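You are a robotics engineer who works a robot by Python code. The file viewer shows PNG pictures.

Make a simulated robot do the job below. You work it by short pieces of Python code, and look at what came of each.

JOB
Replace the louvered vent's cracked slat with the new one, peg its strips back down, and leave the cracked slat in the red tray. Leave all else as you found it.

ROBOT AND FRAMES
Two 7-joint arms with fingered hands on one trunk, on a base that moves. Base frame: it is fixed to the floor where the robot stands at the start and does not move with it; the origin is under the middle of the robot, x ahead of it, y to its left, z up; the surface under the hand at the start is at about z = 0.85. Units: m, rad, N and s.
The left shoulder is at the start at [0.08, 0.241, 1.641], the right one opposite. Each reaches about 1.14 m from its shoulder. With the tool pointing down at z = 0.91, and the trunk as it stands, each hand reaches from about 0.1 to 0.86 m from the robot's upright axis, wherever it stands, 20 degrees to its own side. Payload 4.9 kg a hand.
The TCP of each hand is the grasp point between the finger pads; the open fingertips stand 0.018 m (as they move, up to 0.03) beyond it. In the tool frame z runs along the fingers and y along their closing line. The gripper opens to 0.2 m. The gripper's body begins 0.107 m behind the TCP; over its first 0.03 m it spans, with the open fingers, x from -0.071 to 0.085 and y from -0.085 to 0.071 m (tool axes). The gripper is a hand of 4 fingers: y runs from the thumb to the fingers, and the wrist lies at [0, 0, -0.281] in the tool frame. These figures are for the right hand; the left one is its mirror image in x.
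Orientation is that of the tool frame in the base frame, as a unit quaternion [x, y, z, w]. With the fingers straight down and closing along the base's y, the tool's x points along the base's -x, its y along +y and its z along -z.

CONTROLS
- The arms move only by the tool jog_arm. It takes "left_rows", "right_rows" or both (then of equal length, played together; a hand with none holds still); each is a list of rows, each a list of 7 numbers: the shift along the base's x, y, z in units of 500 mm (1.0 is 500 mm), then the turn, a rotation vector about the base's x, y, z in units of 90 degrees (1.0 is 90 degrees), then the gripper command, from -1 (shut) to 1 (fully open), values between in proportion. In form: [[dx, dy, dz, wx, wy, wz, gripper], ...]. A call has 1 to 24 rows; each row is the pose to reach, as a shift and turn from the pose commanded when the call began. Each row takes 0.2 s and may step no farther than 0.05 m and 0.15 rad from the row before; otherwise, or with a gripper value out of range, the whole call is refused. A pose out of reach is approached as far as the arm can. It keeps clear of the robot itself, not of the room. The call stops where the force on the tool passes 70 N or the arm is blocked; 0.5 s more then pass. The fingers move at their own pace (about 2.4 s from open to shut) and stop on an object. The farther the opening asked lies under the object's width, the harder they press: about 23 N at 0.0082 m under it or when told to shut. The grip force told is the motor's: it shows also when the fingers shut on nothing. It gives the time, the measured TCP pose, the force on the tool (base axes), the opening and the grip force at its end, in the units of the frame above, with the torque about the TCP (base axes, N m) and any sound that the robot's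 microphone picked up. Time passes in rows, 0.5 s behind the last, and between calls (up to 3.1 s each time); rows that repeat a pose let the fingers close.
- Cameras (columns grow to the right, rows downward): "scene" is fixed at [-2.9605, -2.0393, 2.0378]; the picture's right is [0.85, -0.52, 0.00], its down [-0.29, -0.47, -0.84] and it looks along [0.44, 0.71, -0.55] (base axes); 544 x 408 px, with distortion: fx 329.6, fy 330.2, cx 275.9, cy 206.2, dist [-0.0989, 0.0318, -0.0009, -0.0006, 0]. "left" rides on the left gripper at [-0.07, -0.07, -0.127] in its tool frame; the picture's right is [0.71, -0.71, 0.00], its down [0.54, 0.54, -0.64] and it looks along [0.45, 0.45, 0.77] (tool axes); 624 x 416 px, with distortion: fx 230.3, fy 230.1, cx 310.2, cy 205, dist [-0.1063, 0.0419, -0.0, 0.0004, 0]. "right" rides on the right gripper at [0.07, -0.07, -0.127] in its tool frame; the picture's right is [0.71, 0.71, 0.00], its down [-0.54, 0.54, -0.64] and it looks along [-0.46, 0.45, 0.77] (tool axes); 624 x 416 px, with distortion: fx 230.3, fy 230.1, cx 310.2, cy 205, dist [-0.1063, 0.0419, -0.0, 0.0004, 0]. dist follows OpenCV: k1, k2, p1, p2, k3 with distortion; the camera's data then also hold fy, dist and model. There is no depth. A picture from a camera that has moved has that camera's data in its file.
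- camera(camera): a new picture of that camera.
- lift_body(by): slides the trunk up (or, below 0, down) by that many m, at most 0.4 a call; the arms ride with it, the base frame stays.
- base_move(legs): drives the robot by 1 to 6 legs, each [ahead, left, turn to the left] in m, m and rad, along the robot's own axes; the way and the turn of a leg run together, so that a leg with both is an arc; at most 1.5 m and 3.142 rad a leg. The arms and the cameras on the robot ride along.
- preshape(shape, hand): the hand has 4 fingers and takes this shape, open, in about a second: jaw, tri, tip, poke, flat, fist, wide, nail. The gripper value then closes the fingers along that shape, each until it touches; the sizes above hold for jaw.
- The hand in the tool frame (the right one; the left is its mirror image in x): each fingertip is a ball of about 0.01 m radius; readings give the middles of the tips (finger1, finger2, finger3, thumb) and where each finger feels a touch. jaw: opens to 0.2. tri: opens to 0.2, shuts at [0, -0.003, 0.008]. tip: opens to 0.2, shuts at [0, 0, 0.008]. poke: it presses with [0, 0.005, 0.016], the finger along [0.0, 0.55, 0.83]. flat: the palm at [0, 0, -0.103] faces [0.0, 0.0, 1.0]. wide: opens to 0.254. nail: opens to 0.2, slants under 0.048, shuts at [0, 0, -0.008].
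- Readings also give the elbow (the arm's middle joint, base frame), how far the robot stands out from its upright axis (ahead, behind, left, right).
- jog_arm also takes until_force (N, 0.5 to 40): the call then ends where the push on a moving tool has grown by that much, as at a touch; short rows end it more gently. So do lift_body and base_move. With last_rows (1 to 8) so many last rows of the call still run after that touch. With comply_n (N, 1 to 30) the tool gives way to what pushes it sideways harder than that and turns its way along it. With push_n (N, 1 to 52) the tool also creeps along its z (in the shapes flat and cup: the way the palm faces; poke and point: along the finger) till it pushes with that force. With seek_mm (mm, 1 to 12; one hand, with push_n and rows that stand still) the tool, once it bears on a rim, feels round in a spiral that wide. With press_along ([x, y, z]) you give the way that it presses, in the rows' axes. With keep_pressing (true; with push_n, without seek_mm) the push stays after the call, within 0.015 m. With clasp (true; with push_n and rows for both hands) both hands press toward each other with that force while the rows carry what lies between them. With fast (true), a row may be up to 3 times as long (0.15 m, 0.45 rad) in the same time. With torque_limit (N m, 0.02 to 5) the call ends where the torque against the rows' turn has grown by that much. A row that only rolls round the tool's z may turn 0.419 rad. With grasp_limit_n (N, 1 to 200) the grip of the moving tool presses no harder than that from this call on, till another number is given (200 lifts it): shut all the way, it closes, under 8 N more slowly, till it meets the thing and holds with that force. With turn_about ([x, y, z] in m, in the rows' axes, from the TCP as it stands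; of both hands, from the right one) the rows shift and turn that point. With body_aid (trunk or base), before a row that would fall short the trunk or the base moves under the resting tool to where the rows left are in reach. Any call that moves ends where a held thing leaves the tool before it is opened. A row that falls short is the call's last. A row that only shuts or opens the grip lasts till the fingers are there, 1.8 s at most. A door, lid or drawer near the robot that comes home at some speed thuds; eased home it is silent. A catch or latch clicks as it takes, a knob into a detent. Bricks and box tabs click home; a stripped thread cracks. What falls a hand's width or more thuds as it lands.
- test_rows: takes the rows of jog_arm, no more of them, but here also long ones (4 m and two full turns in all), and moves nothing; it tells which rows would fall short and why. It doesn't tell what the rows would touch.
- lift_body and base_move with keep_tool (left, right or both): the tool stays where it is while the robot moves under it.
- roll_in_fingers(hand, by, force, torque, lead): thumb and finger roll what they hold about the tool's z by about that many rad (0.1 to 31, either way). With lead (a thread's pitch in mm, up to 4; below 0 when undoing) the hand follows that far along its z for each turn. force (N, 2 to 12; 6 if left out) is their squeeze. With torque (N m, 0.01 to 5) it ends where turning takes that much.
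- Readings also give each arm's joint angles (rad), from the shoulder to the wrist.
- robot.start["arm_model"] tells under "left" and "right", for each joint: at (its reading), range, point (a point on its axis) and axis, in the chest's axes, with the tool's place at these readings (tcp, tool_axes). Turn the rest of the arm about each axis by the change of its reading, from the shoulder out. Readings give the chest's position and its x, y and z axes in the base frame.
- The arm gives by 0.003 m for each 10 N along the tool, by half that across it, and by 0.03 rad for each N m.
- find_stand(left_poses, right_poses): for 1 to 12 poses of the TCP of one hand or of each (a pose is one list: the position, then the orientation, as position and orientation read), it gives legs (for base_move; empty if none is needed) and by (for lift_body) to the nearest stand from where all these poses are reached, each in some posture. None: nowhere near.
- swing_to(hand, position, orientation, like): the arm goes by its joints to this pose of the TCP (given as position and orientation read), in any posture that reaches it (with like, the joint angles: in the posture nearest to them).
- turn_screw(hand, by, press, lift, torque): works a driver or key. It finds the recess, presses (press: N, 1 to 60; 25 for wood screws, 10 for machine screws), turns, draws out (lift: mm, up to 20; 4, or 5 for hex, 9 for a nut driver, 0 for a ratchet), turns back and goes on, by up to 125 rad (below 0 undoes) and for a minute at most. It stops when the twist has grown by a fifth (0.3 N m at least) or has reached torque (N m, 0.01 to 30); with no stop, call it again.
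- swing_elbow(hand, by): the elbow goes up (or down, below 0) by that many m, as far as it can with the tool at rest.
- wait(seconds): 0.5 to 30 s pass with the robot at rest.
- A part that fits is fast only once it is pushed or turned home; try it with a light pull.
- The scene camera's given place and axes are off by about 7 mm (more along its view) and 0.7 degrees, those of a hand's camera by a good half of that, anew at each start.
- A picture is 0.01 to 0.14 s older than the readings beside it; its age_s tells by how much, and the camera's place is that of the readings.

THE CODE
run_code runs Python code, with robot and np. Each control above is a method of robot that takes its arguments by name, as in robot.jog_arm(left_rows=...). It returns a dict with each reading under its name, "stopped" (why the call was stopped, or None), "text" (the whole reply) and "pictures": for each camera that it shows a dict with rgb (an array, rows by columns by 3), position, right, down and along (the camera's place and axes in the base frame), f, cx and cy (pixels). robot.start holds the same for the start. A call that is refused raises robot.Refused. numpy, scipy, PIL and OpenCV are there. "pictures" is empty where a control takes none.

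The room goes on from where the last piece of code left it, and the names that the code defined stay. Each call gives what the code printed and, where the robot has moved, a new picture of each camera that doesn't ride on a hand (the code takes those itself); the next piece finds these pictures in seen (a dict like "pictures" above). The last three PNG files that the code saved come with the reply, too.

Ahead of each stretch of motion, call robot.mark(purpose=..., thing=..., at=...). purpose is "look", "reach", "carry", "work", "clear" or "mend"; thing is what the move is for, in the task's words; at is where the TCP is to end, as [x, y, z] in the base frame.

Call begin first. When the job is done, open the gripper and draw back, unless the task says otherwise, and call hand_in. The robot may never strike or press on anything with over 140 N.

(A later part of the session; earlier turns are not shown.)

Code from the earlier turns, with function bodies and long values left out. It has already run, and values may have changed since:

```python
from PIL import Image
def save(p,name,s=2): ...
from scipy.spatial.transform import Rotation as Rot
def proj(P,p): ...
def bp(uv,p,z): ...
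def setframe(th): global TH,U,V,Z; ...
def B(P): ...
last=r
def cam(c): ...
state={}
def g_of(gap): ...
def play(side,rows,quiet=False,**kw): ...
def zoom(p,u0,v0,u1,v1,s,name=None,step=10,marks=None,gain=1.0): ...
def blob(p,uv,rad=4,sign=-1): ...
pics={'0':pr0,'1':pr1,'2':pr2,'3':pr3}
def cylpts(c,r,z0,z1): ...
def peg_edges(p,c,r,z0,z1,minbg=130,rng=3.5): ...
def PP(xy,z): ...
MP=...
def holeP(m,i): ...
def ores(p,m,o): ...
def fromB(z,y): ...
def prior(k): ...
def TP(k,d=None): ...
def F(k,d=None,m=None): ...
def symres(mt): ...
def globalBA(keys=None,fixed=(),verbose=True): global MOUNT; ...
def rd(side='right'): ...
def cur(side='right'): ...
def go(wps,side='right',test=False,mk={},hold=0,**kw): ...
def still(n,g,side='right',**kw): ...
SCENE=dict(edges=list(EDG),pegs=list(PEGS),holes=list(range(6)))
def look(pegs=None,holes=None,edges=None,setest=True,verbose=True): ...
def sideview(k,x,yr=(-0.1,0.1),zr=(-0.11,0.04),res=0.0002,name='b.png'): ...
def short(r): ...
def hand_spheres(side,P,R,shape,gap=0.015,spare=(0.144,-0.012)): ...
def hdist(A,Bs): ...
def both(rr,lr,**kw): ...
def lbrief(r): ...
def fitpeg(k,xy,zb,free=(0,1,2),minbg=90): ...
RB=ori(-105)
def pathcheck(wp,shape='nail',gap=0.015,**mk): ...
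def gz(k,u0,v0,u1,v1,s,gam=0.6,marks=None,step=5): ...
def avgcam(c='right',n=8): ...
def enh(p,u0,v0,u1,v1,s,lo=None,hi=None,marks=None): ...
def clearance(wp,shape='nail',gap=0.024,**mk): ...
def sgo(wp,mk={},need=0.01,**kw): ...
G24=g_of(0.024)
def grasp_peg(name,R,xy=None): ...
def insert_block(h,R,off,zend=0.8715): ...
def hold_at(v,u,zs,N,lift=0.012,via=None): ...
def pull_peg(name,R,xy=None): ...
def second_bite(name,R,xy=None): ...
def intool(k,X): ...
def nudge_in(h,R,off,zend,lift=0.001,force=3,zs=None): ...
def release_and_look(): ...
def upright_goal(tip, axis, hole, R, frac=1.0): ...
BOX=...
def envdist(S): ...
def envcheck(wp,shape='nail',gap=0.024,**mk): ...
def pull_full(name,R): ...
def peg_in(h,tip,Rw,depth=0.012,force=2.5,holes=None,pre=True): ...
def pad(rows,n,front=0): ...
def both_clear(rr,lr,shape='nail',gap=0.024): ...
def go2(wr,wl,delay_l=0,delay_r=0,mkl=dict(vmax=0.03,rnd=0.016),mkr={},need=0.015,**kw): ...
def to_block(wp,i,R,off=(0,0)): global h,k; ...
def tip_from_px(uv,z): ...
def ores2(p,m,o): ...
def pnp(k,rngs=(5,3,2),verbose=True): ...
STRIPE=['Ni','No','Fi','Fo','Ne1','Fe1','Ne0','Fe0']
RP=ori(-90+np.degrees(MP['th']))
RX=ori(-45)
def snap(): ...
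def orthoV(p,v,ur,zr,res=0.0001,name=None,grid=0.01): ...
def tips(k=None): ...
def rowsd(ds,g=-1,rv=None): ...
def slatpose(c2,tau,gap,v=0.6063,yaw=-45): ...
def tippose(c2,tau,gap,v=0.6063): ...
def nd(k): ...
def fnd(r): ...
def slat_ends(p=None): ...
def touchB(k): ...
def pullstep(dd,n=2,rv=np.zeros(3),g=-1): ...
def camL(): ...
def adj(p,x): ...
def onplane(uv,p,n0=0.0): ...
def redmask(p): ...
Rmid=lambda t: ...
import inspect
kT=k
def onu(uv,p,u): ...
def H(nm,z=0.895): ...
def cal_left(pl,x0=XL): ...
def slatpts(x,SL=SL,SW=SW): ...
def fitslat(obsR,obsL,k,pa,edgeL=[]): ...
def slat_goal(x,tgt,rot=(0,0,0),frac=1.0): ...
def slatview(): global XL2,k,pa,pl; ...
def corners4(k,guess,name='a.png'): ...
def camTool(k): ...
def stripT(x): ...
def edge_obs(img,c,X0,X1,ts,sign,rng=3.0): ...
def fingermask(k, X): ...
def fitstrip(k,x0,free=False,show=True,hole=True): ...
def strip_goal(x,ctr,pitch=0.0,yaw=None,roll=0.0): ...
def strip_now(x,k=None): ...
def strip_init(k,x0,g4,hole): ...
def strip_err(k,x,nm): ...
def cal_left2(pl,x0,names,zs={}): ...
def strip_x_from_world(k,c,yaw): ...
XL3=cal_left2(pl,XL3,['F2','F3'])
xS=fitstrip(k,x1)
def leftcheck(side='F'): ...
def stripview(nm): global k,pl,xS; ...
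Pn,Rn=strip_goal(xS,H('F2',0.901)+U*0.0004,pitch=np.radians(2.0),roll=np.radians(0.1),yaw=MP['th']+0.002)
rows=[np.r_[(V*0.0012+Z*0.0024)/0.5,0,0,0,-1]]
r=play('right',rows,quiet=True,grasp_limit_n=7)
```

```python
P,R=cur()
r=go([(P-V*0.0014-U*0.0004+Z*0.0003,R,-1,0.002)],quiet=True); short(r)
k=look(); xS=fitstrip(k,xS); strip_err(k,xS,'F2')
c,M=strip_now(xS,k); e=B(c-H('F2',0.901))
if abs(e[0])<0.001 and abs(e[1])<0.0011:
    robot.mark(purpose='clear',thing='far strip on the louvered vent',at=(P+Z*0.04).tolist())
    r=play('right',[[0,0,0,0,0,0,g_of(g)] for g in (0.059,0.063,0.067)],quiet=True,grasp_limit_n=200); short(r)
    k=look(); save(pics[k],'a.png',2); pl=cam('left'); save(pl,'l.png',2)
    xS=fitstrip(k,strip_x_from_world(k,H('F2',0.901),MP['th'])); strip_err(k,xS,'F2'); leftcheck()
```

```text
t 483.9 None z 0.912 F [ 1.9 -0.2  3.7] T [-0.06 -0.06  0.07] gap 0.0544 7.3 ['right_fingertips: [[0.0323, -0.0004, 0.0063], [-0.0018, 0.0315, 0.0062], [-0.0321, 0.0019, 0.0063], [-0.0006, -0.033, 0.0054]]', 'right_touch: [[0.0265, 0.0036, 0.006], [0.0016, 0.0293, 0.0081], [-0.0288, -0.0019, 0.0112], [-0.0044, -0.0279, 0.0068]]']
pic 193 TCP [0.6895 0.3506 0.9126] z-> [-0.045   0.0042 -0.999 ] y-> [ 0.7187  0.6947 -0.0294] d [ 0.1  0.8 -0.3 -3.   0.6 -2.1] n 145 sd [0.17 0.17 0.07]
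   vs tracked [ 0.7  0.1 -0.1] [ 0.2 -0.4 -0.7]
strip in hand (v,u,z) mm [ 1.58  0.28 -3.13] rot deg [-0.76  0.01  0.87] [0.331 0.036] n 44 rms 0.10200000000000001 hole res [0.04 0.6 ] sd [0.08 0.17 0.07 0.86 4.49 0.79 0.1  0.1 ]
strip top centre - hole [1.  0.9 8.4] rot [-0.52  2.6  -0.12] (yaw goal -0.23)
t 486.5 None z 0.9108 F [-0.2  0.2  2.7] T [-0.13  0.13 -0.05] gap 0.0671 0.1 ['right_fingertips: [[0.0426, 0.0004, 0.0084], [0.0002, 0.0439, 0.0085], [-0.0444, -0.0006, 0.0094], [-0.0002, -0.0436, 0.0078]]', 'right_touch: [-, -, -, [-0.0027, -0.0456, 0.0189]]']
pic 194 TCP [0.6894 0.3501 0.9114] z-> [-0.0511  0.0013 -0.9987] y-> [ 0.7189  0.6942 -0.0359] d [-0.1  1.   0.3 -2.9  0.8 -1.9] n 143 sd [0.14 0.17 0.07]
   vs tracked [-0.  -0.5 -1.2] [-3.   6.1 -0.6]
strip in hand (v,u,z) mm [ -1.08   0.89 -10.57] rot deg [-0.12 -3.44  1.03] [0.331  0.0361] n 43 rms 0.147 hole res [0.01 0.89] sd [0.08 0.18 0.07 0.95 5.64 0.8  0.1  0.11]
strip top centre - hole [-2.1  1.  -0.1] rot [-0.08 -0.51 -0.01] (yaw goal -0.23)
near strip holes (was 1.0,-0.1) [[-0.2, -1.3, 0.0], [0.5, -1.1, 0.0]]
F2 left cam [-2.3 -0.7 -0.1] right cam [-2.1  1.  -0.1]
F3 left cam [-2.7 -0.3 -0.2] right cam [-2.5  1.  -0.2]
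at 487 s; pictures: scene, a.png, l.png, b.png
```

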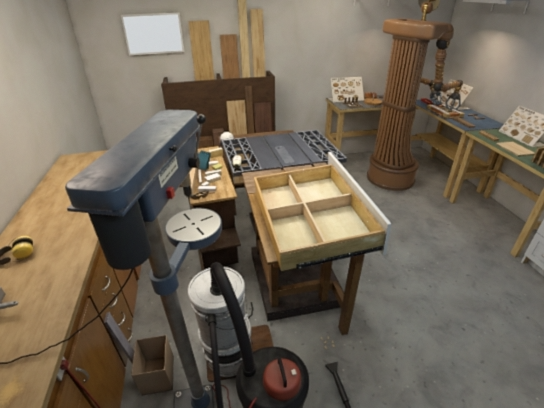

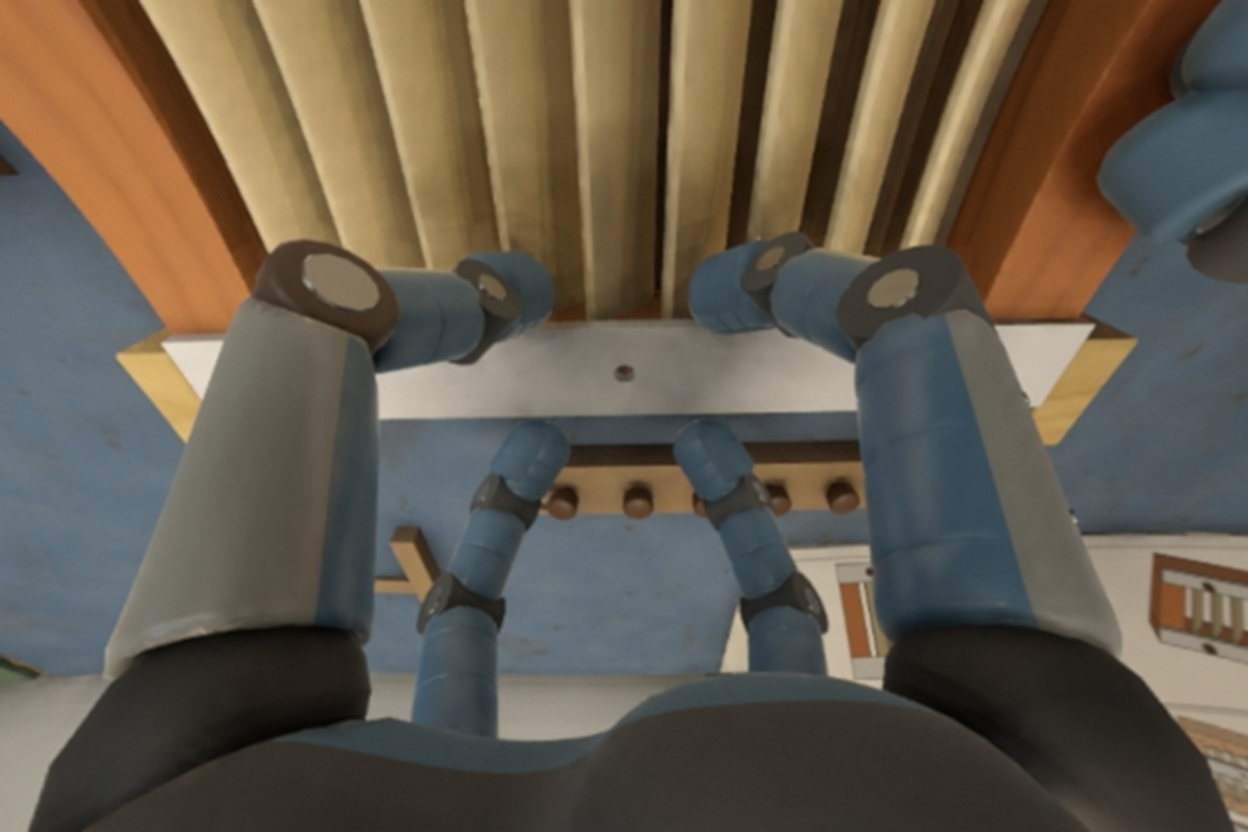

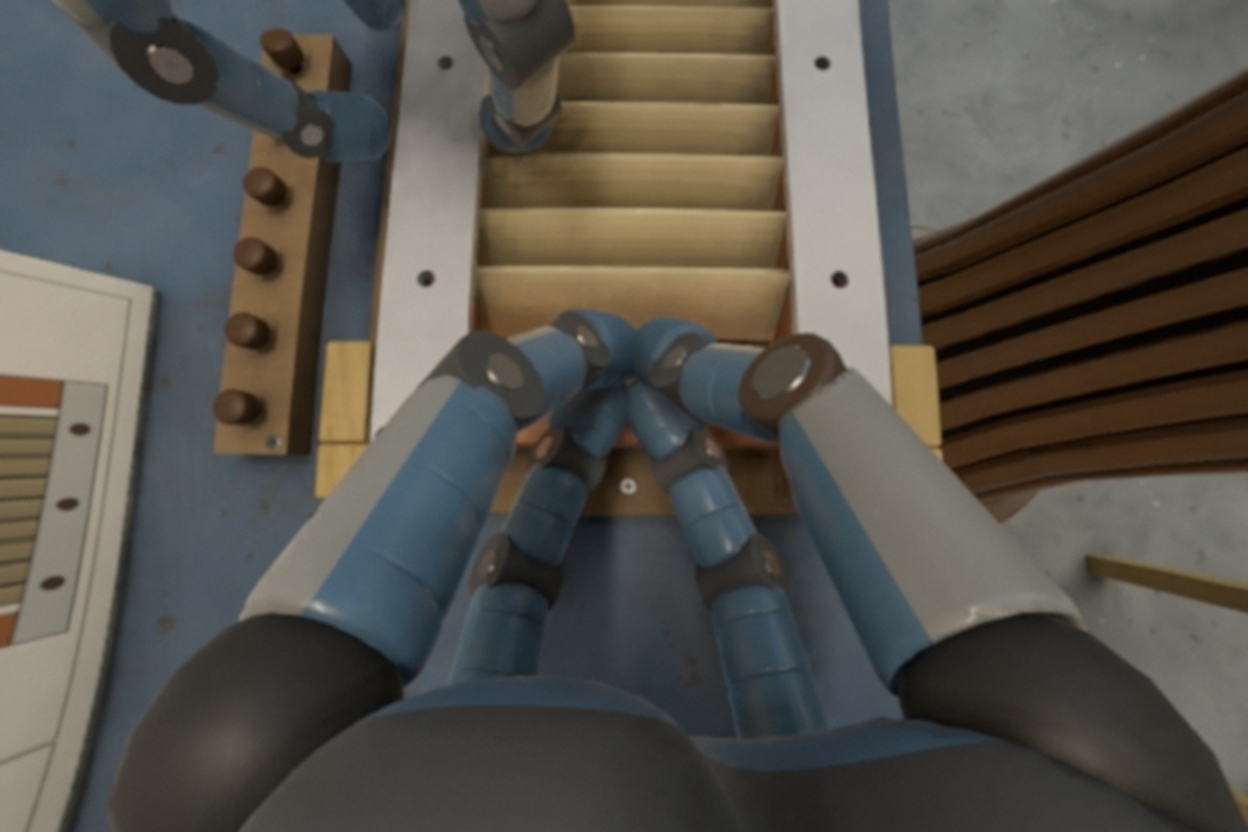

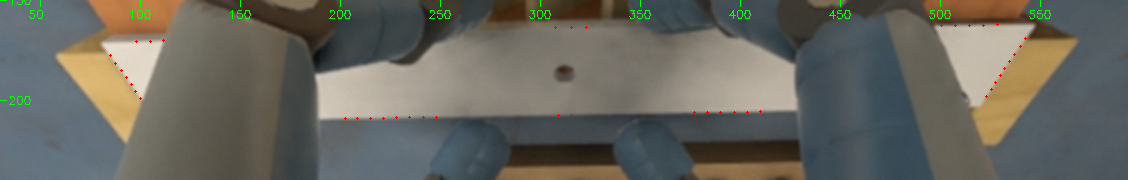

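```python
tips(k); P,R=cur()
T=B(P+R.apply(np.array(last['right_fingertips']))); a=T[0]-T[3]; print('yaw of inner tips',np.degrees(np.arctan2(-a[0],a[1])))
dy=MP['th']-np.arctan2(-a[0],a[1]); R2=Rot.from_rotvec(Z*dy*0.7)*R
robot.mark(purpose='work',thing='far strip, to line its holes up',at=(P+V*0.006).tolist())
r=go([(P+Z*0.001+V*0.002,R2,state['rightg'],0.002),(P+Z*0.001+V*0.005-U*0.0006,R2,state['rightg'],0.0015)],quiet=True,mk=dict(acc=0.002,wmax=0.3,rnd=0.001)); short(r)
def flatview(nm='F2'):
    global k,pl,xS
    c,M=strip_now(xS,k); yw=(Rot.from_matrix(np.stack([V,U,Z],0))*M).as_rotvec()[2]
    k=look(); pl=cam('left'); xS=fitstrip(k,strip_x_from_world(k,c,yw)); strip_err(k,xS,nm); leftcheck(); save(pics[k],'a.png',2)
flatview(); tips(k)
```

```text
tips B [[0.6597, 0.381, 0.9046], [0.7204, 0.3807, 0.9014], [0.7193, 0.3177, 0.9004], [0.6578, 0.3197, 0.9052]]
yaw of inner tips -1.8042229048654688
t 487.8 None z 0.9105 F [ 0.6 -0.6 -0.4] T [-0.03  0.03  0.03] gap 0.0687 0.0 ['right_fingertips: [[0.0426, 0.0004, 0.0084], [0.0002, 0.0439, 0.0085], [-0.0444, -0.0006, 0.0094], [0.0001, -0.0433, 0.0083]]', 'right_touch: [-, -, -, [-0.0021, -0.0428, 0.0163]]']
pic 195 TCP [0.6943 0.3486 0.9111] z-> [-0.0471  0.0017 -0.9989] y-> [ 0.7038  0.7097 -0.0319] d [ 0.4  0.4  0.5 -3.2  0.9 -1.7] n 142 sd [0.13 0.17 0.07]
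   vs tracked [-0.2 -0.8 -1.3] [ 1.6 -4.1  2.5]
strip in hand (v,u,z) mm [ -5.26   2.09 -10.38] rot deg [-0.26 -3.65 -0.29] [0.331  0.0383] n 30 rms 0.219 hole res [ 0.01 -0.93] sd [0.13 0.17 0.07 0.95 8.07 1.35 0.1  0.3 ]
strip top centre - hole [-1.4  0.8 -0.1] rot [-0.16 -0.95 -0.09] (yaw goal -0.23)
near strip holes (was 1.0,-0.1) [[-0.1, -1.3, 0.0], [0.5, -1.1, 0.0]]
F2 left cam [-0.2 -1.2 -0.1] right cam [-1.4  0.8 -0.1]
F3 left cam [-0.3 -0.9 -0.3] right cam [-1.7  0.8 -0.3]
tips B [[0.664, 0.379, 0.9041], [0.7246, 0.38, 0.9012], [0.7249, 0.317, 0.9002], [0.6633, 0.318, 0.9042]]
at 488 s; pictures: scene, b.png, a.png
```

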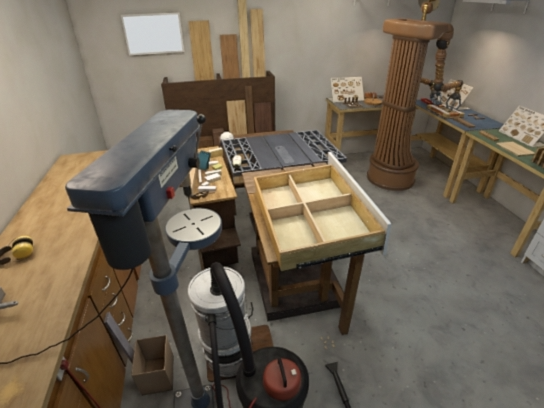

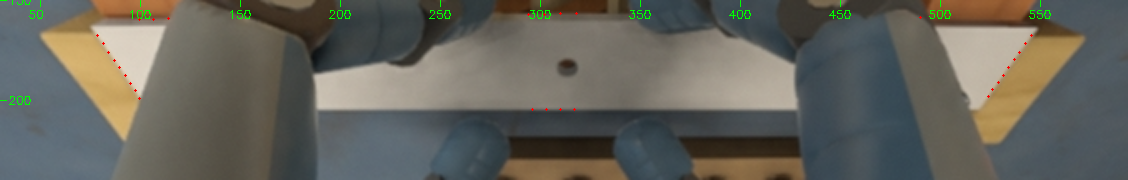

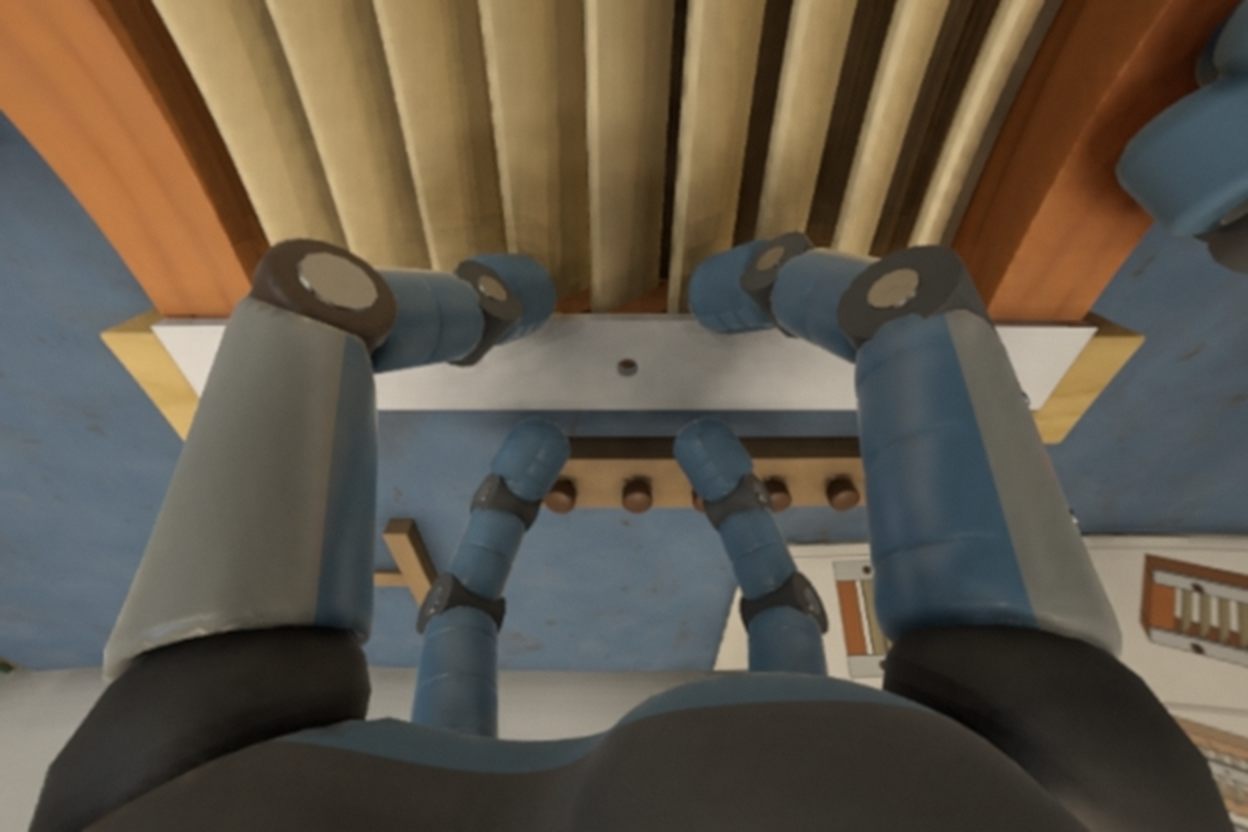

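```python
xS=fitstrip(k,strip_x_from_world(k,H('F2',0.901)+U*0.0008,MP['th'])); strip_err(k,xS,'F2'); kFS=k
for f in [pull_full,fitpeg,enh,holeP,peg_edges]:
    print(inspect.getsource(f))
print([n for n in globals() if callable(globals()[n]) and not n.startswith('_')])
print(STRIPE)
```

```text
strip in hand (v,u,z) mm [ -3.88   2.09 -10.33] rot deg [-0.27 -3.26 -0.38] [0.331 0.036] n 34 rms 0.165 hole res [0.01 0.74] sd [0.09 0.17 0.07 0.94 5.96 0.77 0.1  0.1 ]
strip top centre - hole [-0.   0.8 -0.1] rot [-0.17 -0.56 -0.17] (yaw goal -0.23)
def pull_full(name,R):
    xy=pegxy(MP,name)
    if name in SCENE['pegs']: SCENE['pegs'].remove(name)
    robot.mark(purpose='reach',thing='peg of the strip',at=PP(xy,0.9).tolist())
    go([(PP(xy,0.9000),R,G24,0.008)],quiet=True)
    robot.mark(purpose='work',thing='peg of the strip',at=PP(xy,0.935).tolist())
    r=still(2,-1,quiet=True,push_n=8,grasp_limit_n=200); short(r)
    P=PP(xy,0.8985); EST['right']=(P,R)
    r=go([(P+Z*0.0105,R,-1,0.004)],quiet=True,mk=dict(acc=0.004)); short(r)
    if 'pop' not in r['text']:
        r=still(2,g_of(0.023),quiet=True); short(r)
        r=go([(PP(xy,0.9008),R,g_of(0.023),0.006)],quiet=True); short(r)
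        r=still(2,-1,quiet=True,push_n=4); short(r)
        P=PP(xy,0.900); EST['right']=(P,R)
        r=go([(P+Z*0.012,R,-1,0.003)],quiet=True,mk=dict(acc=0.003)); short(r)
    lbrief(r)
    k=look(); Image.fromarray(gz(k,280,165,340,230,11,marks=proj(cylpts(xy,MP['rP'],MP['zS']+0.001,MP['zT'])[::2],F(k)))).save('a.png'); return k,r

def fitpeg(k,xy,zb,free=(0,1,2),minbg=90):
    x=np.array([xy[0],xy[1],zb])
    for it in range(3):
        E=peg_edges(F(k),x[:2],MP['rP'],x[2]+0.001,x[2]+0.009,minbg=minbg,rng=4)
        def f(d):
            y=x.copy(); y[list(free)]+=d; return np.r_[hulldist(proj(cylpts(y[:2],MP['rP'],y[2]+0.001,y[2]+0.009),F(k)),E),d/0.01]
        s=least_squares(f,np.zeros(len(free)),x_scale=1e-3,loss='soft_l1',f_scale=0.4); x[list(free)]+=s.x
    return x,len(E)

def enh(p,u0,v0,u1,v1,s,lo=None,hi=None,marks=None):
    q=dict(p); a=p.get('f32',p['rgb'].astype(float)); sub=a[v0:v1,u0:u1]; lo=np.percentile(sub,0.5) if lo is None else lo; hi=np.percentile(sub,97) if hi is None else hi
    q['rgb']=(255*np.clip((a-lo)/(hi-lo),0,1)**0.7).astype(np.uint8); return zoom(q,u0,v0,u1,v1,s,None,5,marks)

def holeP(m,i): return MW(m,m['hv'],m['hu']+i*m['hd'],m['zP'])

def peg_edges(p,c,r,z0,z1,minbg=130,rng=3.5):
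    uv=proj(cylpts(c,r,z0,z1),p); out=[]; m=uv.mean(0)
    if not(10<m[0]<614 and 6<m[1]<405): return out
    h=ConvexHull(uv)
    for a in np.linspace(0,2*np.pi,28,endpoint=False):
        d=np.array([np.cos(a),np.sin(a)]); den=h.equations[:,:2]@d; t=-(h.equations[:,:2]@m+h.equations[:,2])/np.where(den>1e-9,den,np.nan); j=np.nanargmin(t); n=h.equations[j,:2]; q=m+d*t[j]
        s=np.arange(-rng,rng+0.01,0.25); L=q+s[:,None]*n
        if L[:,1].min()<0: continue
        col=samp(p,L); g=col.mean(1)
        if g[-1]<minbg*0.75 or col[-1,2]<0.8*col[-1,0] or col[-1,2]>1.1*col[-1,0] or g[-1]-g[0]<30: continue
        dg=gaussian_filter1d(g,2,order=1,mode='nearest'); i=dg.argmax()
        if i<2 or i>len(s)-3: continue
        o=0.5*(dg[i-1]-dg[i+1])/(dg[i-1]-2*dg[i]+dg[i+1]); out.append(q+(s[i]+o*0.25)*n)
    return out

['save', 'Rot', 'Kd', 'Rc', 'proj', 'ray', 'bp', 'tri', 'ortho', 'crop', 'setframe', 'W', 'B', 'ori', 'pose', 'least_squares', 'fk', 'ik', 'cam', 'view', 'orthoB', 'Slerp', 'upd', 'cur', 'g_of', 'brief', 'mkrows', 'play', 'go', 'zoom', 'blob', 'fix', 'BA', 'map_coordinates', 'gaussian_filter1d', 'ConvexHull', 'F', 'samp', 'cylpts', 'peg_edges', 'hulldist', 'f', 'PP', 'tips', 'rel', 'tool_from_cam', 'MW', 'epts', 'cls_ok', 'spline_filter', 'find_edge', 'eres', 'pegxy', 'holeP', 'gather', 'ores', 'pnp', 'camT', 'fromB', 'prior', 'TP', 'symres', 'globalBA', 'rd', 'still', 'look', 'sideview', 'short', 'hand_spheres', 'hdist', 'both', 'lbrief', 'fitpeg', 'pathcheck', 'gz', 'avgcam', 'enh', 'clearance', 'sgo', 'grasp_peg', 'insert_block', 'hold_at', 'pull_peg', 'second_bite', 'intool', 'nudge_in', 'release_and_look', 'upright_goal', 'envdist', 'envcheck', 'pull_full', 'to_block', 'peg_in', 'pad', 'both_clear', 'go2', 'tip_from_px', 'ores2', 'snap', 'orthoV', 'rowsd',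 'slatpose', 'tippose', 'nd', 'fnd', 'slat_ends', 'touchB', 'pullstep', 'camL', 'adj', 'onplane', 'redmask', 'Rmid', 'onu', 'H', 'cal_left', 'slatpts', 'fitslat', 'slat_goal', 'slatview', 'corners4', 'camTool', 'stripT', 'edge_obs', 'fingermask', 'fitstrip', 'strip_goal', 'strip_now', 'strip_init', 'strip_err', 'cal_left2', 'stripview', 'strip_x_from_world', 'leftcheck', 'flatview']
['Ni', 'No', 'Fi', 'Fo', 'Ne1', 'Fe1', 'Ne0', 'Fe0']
at 488 s; pictures: b.png
```

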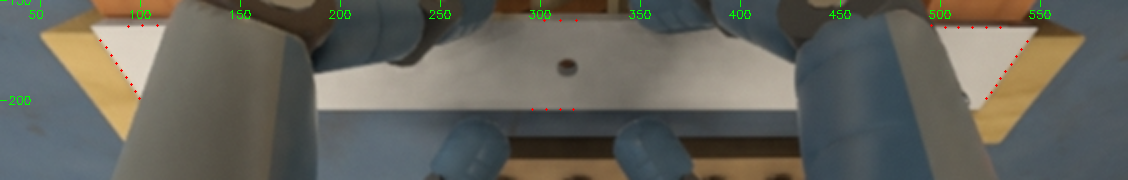

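```python
def yawof(R): y=B(R.apply([0,1,0])); return np.degrees(np.arctan2(y[1],y[0]))-90
for kk in list(pics)[3:66]:
    try:
        P,R=TP(kk); print(kk,B(P).round(4),'yaw %.0f'%yawof(R),'z',B(R.apply([0,0,1])).round(2))
    except Exception as e: print(kk,e)
print(yawof(RX),yawof(RB),yawof(RP)); print(BOX)
```

```text
3 [0.5204 0.4461 0.9754] yaw -91 z [-0.  0. -1.]
4 [0.5257 0.4504 0.9098] yaw -90 z [-0. -0. -1.]
5 [0.5238 0.4499 0.9005] yaw -90 z [-0. -0. -1.]
6 [0.5234 0.4495 0.9077] yaw -90 z [ 0.   -0.01 -1.  ]
7 [0.5235 0.4509 0.9358] yaw -45 z [-0.01  0.   -1.  ]
8 [0.5255 0.4526 0.9201] yaw -45 z [-0.01  0.   -1.  ]
9 [0.5264 0.4522 0.9254] yaw -46 z [-0.01  0.   -1.  ]
10 [0.5259 0.4507 0.9228] yaw -91 z [-0.01 -0.   -1.  ]
11 [0.5242 0.4516 0.8993] yaw -90 z [ 0.  0. -1.]
12 [0.5237 0.451  0.9028] yaw -90 z [ 0.02 -0.01 -1.  ]
13 [0.5244 0.4508 0.9059] yaw -90 z [ 0.01  0.01 -1.  ]
14 [0.5237 0.4507 0.9059] yaw -90 z [ 0.01  0.01 -1.  ]
15 [0.5233 0.4509 0.9117] yaw -90 z [-0. -0. -1.]
16 [0.7809 0.3213 0.9081] yaw -105 z [ 0. -0. -1.]
17 [0.7825 0.3192 0.883 ] yaw -105 z [ 0. -0. -1.]
18 [0.7826 0.321  0.8782] yaw -105 z [ 0. -0. -1.]
19 [0.782  0.3212 0.8708] yaw -105 z [ 0.01 -0.   -1.  ]
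20 [0.5243 0.3505 0.9105] yaw -90 z [-0.01  0.   -1.  ]
21 [0.524  0.3523 0.8997] yaw -90 z [ 0. -0. -1.]
22 [0.5238 0.3512 0.9068] yaw -90 z [ 0. -0. -1.]
23 [0.5233 0.3521 0.9095] yaw -90 z [-0. -0. -1.]
24 [0.5236 0.3505 0.9112] yaw -90 z [ 0. -0. -1.]
25 [0.7826 0.3553 0.8938] yaw -105 z [ 0. -0. -1.]
26 [0.7812 0.3568 0.8712] yaw -105 z [-0.01 -0.   -1.  ]
27 [0.6912 0.3487 0.9134] yaw -90 z [-0.  0. -1.]
28 [0.6894 0.3519 0.909 ] yaw -90 z [-0.  0. -1.]
29 [0.6897 0.3506 0.9135] yaw -90 z [ 0. -0. -1.]
30 [0.7812 0.3932 0.8953] yaw -105 z [-0. -0. -1.]
31 [0.7837 0.3918 0.8841] yaw -105 z [-0. -0. -1.]
32 [0.7819 0.3935 0.8843] yaw -105 z [ 0. -0. -1.]
33 [0.7813 0.3934 0.8844] yaw -105 z [ 0. -0. -1.]
34 [0.7803 0.3952 0.8922] yaw -105 z [-0.  0. -1.]
35 [0.7817 0.3947 0.887 ] yaw -105 z [-0.08  0.06 -1.  ]
36 [0.7823 0.395  0.8743] yaw -105 z [-0.08  0.06 -1.  ]
37 [0.7822 0.3949 0.8738] yaw -105 z [-0.08  0.06 -1.  ]
38 [0.6895 0.4508 0.9106] yaw -155 z [ 0. -0. -1.]
39 [0.69   0.4519 0.9113] yaw -155 z [ 0.  0. -1.]
40 [0.7831 0.4292 0.8972] yaw -105 z [-0.01  0.   -1.  ]
41 [0.7802 0.4298 0.8897] yaw -105 z [ 0.01  0.   -1.  ]
42 [0.7839 0.4299 0.8697] yaw -105 z [-0.  0. -1.]
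43 [0.7844 0.4296 0.8696] yaw -105 z [-0.  0. -1.]
44 [0.521  0.253  0.9132] yaw -45 z [ 0.    0.01 -1.  ]
45 [0.5231 0.2485 0.9112] yaw -45 z [ 0. -0. -1.]
46 [0.781  0.4635 0.8977] yaw -75 z [ 0.   -0.01 -1.  ]
47 [0.7818 0.463  0.8887] yaw -75 z [ 0.01 -0.   -1.  ]
48 [0.7809 0.4631 0.8836] yaw -75 z [ 0.01  0.   -1.  ]
49 [0.7815 0.4622 0.8832] yaw -75 z [ 0.01  0.   -1.  ]
50 [0.7839 0.4632 0.8953] yaw -75 z [ 0.01  0.   -1.  ]
51 [0.7824 0.4619 0.8876] yaw -75 z [-0. -0. -1.]
52 [0.7824 0.4618 0.8723] yaw -75 z [-0.    0.01 -1.  ]
53 [0.7823 0.4617 0.8723] yaw -75 z [-0.    0.01 -1.  ]
54 [0.6897 0.2465 0.9141] yaw -30 z [-0.01 -0.01 -1.  ]
55 [0.6897 0.2501 0.914 ] yaw -30 z [ 0. -0. -1.]
56 [0.7826 0.5001 0.8967] yaw -50 z [ 0.  0. -1.]
57 [0.7831 0.5006 0.887 ] yaw -50 z [-0. -0. -1.]
58 [0.7818 0.5011 0.8741] yaw -50 z [-0.   -0.01 -1.  ]
59 [0.7814 0.5014 0.8739] yaw -50 z [-0. -0. -1.]
60 [0.6897 0.3499 0.9309] yaw -90 z [ 0.   -0.01 -1.  ]
61 [0.6892 0.3542 0.9058] yaw -91 z [ 0.  0. -1.]
62 [0.6901 0.3548 0.9159] yaw -91 z [ 0.  0. -1.]
63 [0.6901 0.3548 0.9159] yaw -91 z [ 0.  0. -1.]
64 [0.6866 0.3569 0.9321] yaw -45 z [-0. -0. -1.]
65 [0.6898 0.3559 0.9099] yaw -45 z [-0.  0. -1.]
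-44.999999999999986 -105.0 -90.22897704488727
{'blkF1': (0.709, 0.7276, 0.476, 0.5375, 0.8988), 'blkF1b': (0.676, 0.7276, 0.517, 0.5375, 0.8988), 'blkF0': (0.709, 0.7276, 0.1637, 0.2251, 0.8988), 'blkF0b': (0.676, 0.7276, 0.1637, 0.185, 0.8988), 'vent': (0.504, 0.708, 0.186, 0.516, 0.9003), 'pegblock': (0.764, 0.8004, 0.3007, 0.521, 0.8682), 'base': (0.478, 0.735, 0.16, 0.541, 0.86), 'bench': (0.45, 1.2, -0.4, 0.9, 0.85)}
at 488 s; pictures: none, as the robot has not moved
```

```python
ims=[enh(pics[kk],285,160,335,232,7) for kk in ['16','19','25','26','40','42','56','58']]
Image.fromarray(np.vstack([np.hstack(ims[:4]),np.hstack(ims[4:])])).save('a.png')
save(pics['26'],'b.png',2)
zoom(pics[kT],430,30,624,300,4,'c.png',step=50)
```

```text
at 488 s; pictures: a.png, b.png, c.png
```

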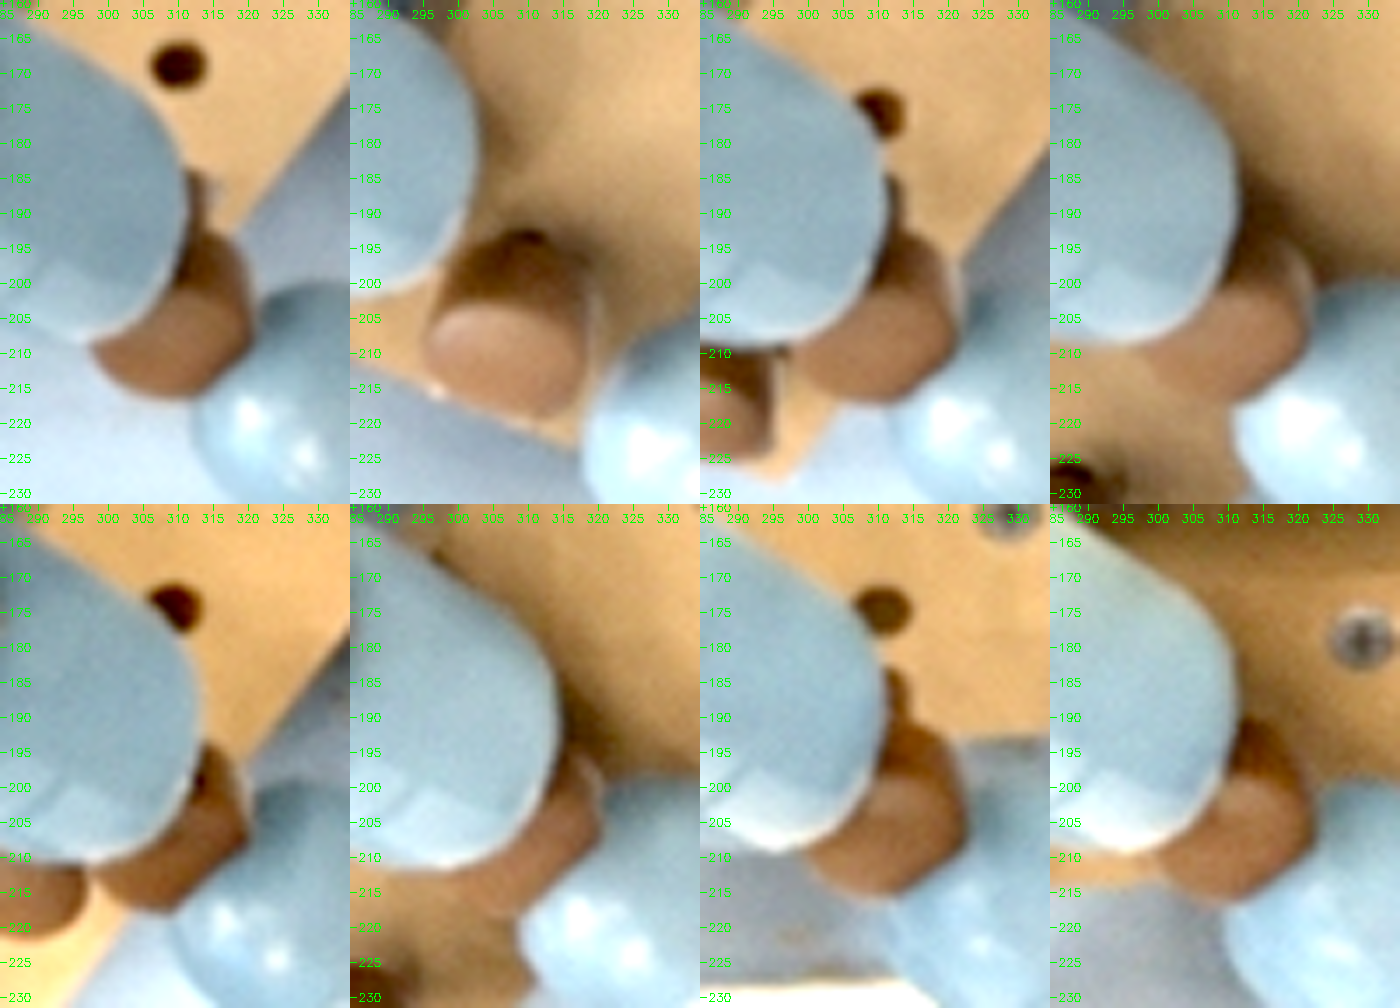

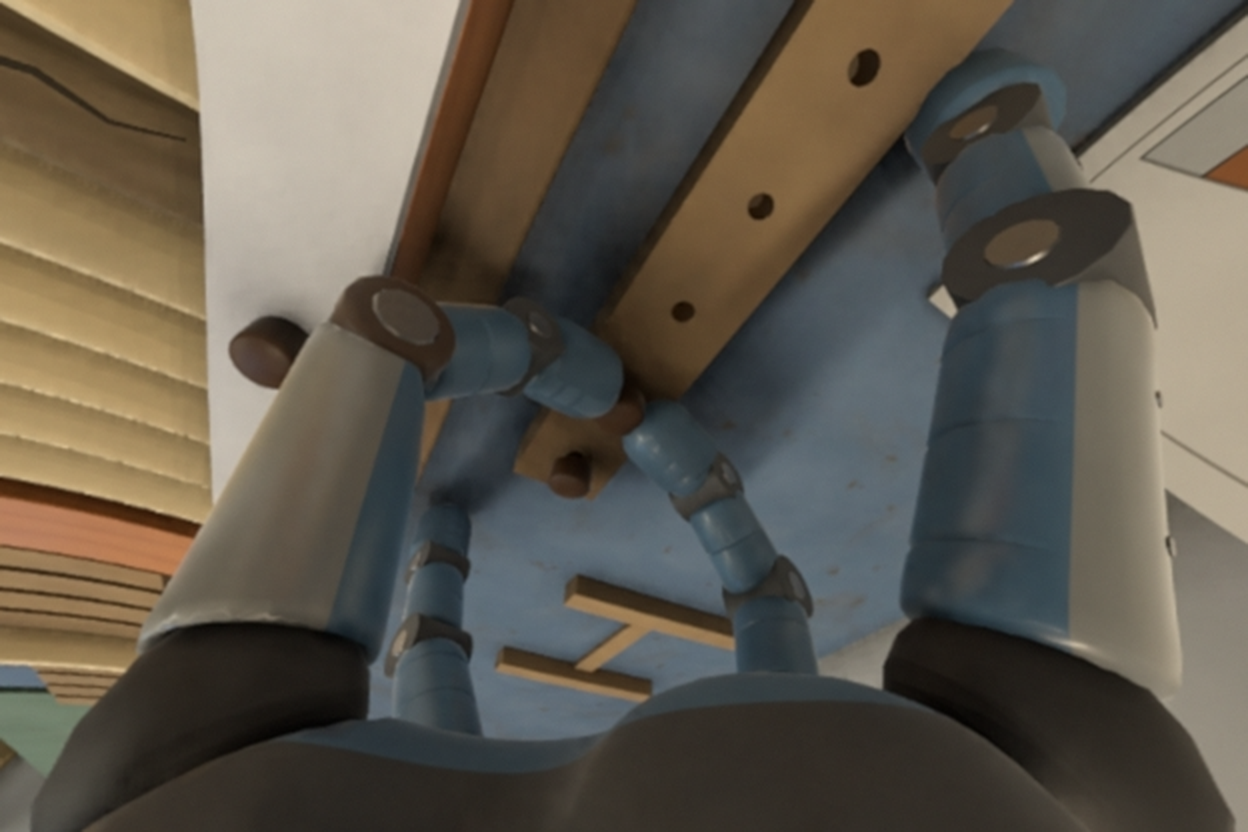

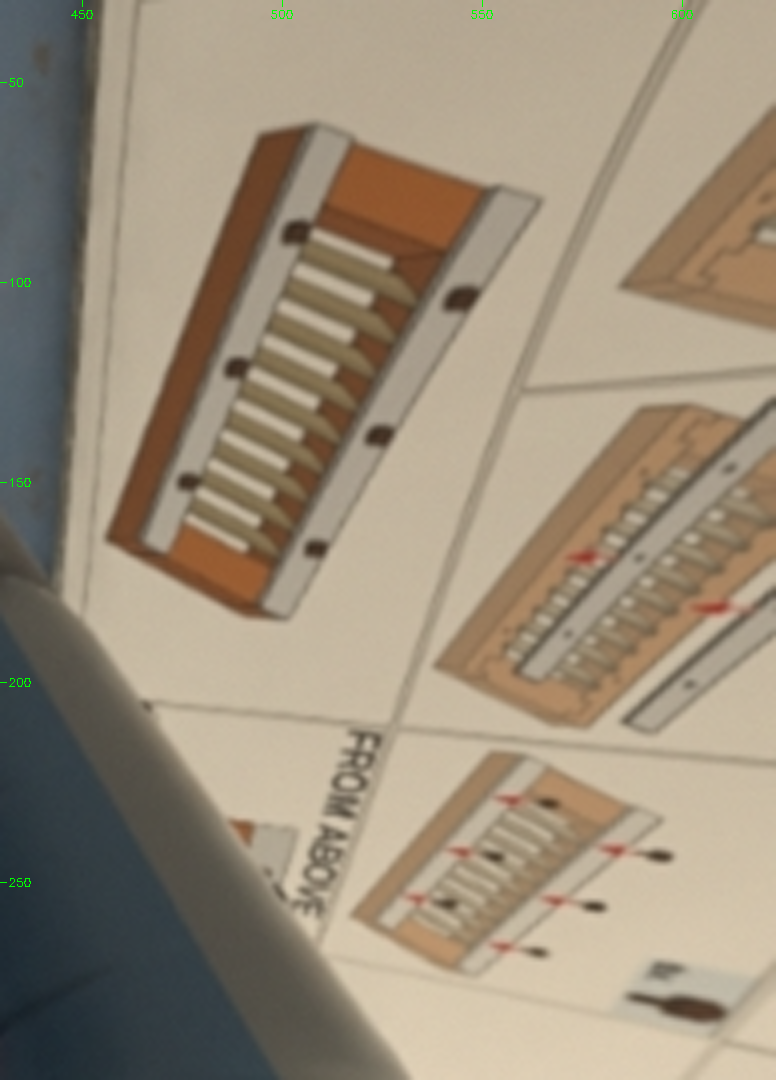

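```python
P,R=cur(); h=holeP(MP,0)
wp=[(P-V*0.002+Z*0.008,R,state['rightg'],0.008),(P-V*0.002+Z*0.028,R,g_of(0.06),0.02),(PP(h,0.94),RX,G24,0.03),(PP(h,0.906),RX,G24,0.015)]
print(envcheck(wp,'jaw',0.024,rnd=0.02),clearance(wp,'jaw',0.05,rnd=0.02))
robot.mark(purpose='reach',thing='peg in the peg block',at=PP(h,0.889).tolist())
r=go(wp,quiet=True,mk=dict(rnd=0.018),grasp_limit_n=200); short(r)
SCENE['edges']=[e for e in SCENE['edges']]
k=look(); save(pics[k],'a.png',2); Image.fromarray(enh(pics[k],280,150,340,230,11,marks=proj(cylpts(h[:2],MP['rP'],0.874,0.883)[::2],F(k)))).save('b.png')
pl=cam('left'); save(pl,'l.png',2)
```

```text
{'blkF1': 0.091, 'blkF1b': 0.13, 'blkF0': 0.063, 'blkF0b': 0.099, 'vent': -0.01, 'pegblock': 0.017, 'base': 0.03, 'bench': 0.036, 'card': 0.1} 0.0867
t 490.0 None z 0.9039 F [ 0.3  0.7 -0.5] T [-0.01  0.01  0.01] gap 0.0261 4.2 ['right_fingertips: [[0.015, 0.0002, 0.0045], [0.0008, 0.0146, 0.0043], [-0.0136, -0.0006, 0.0035], [-0.0003, -0.0178, 0.0048]]']
pic 196 TCP [0.783  0.319  0.9051] z-> [-0.0072  0.0025 -1.    ] y-> [ 0.7033  0.7109 -0.0033] d [ 0.4 -0.   0.4  0.8  2.7 -0.4] n 99 sd [0.1  0.18 0.13]
   vs tracked [ 1.2 -0.8 -0.9] [2.5 7.2 5.3]
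at 490 s; pictures: scene, a.png, b.png, l.png
```

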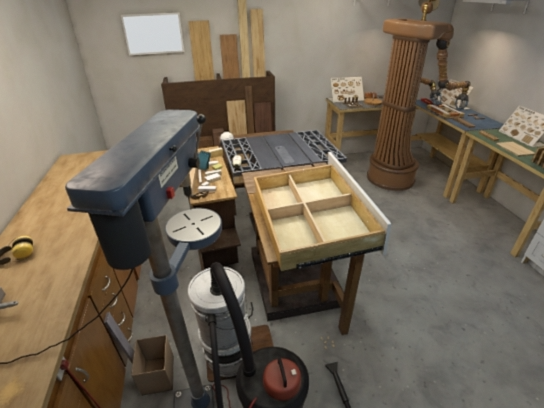

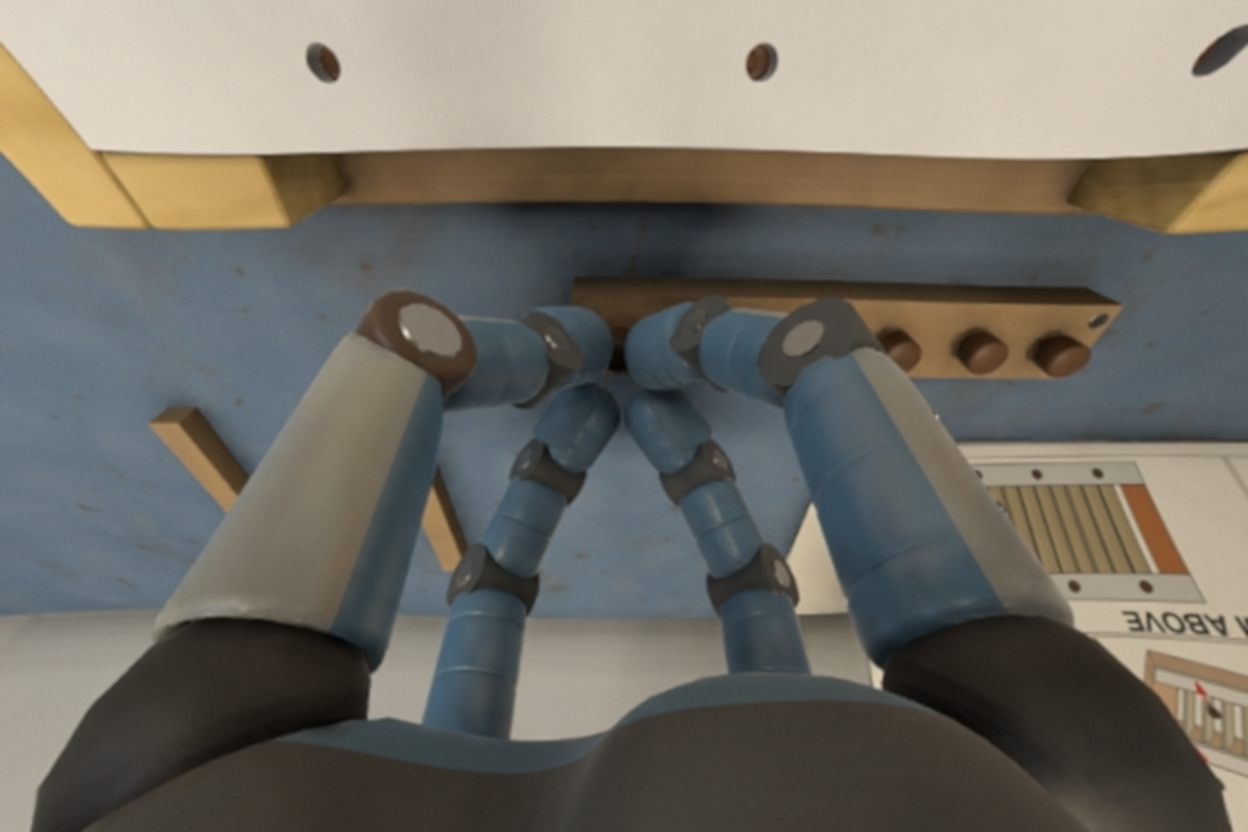

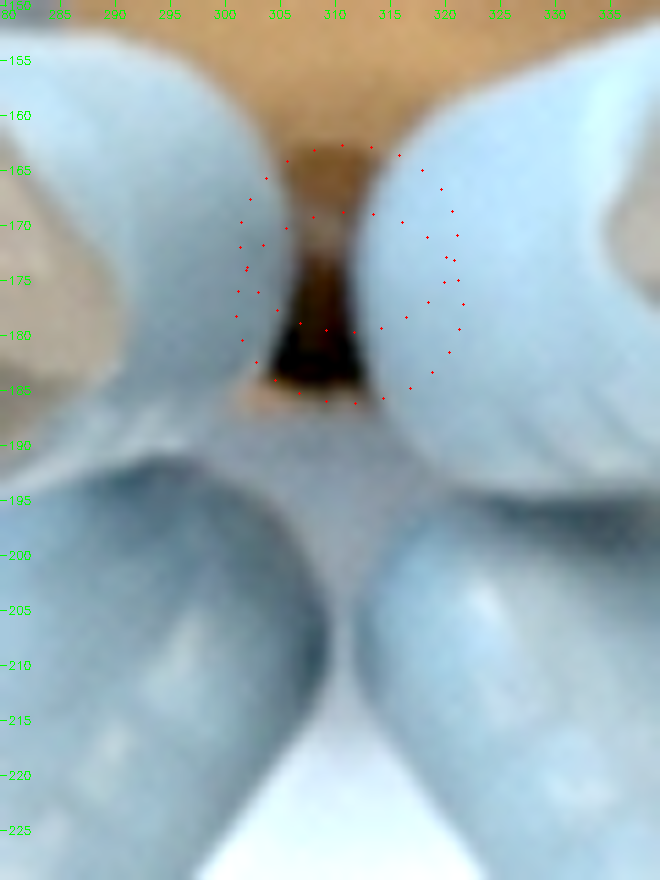

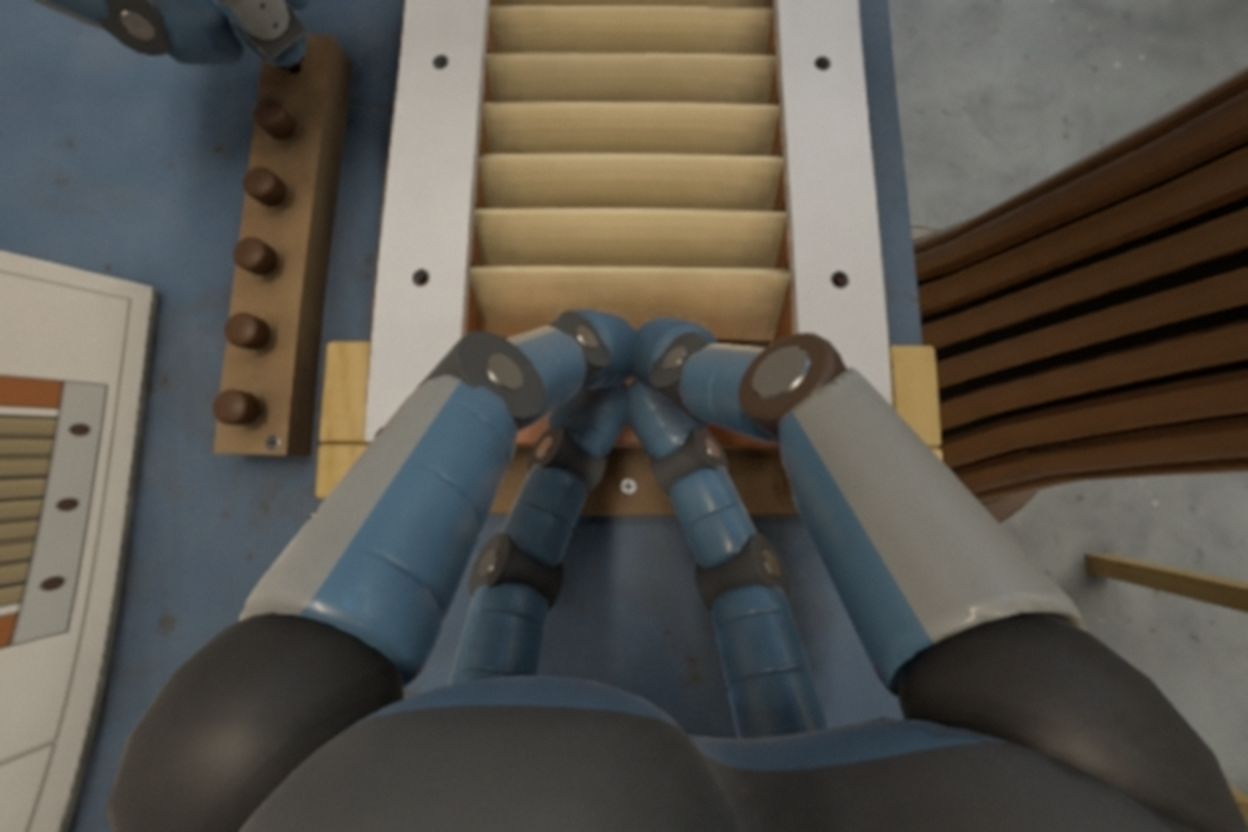

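```python
im1=enh(pics[k],147,16,177,46,16,marks=[proj(H('F1',0.901),F(k)),proj(H('F1',0.895),F(k))]); im2=enh(pics[k],366,16,396,46,16,marks=[proj(H('F2',0.901),F(k)),proj(H('F2',0.895),F(k))])
Image.fromarray(np.hstack([im1,im2])).save('c.png')
pa=adj(pl,XL3); print([ (n,(B(bp(blob(pl,proj(H(n,0.901),pa),rad=6),pa,0.901)-H(n,0.901))*1000).round(1)) for n in ('N2','N3','F2','F3')])
r=still(1,g_of(0.034),quiet=True,grasp_limit_n=200); short(r)
k=look(); save(pics[k],'a.png',2); Image.fromarray(enh(pics[k],280,150,340,230,11,marks=proj(cylpts(h[:2],MP['rP'],0.874,0.883)[::2],F(k)))).save('b.png')
```

```text
[('N2', array([-0.1, -1.3,  0. ])), ('N3', array([ 0.5, -1. ,  0. ])), ('F2', array([-0.1, -1.1,  0. ])), ('F3', array([-0.5, -0.8,  0. ]))]
t 490.5 None z 0.904 F [ 0.6 -0.2  0. ] T [0.01 0.03 0.02] gap 0.0341 0.0 ['right_fingertips: [[0.0255, -0.0003, 0.0077], [-0.0001, 0.0253, 0.0084], [-0.0254, 0.0006, 0.0082], [-0.0004, -0.0272, 0.0076]]']
pic 197 TCP [0.7829 0.3191 0.9053] z-> [-0.0066  0.003  -1.    ] y-> [ 0.7033  0.7109 -0.0025] d [ 0.4 -0.   0.4  1.1  2.5 -0.4] n 86 sd [0.1  0.19 0.13]
   vs tracked [-0.1  0.1  0.1] [ 0.5 -0.6 -0. ]
at 491 s; pictures: scene, c.png, a.png, b.png
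```

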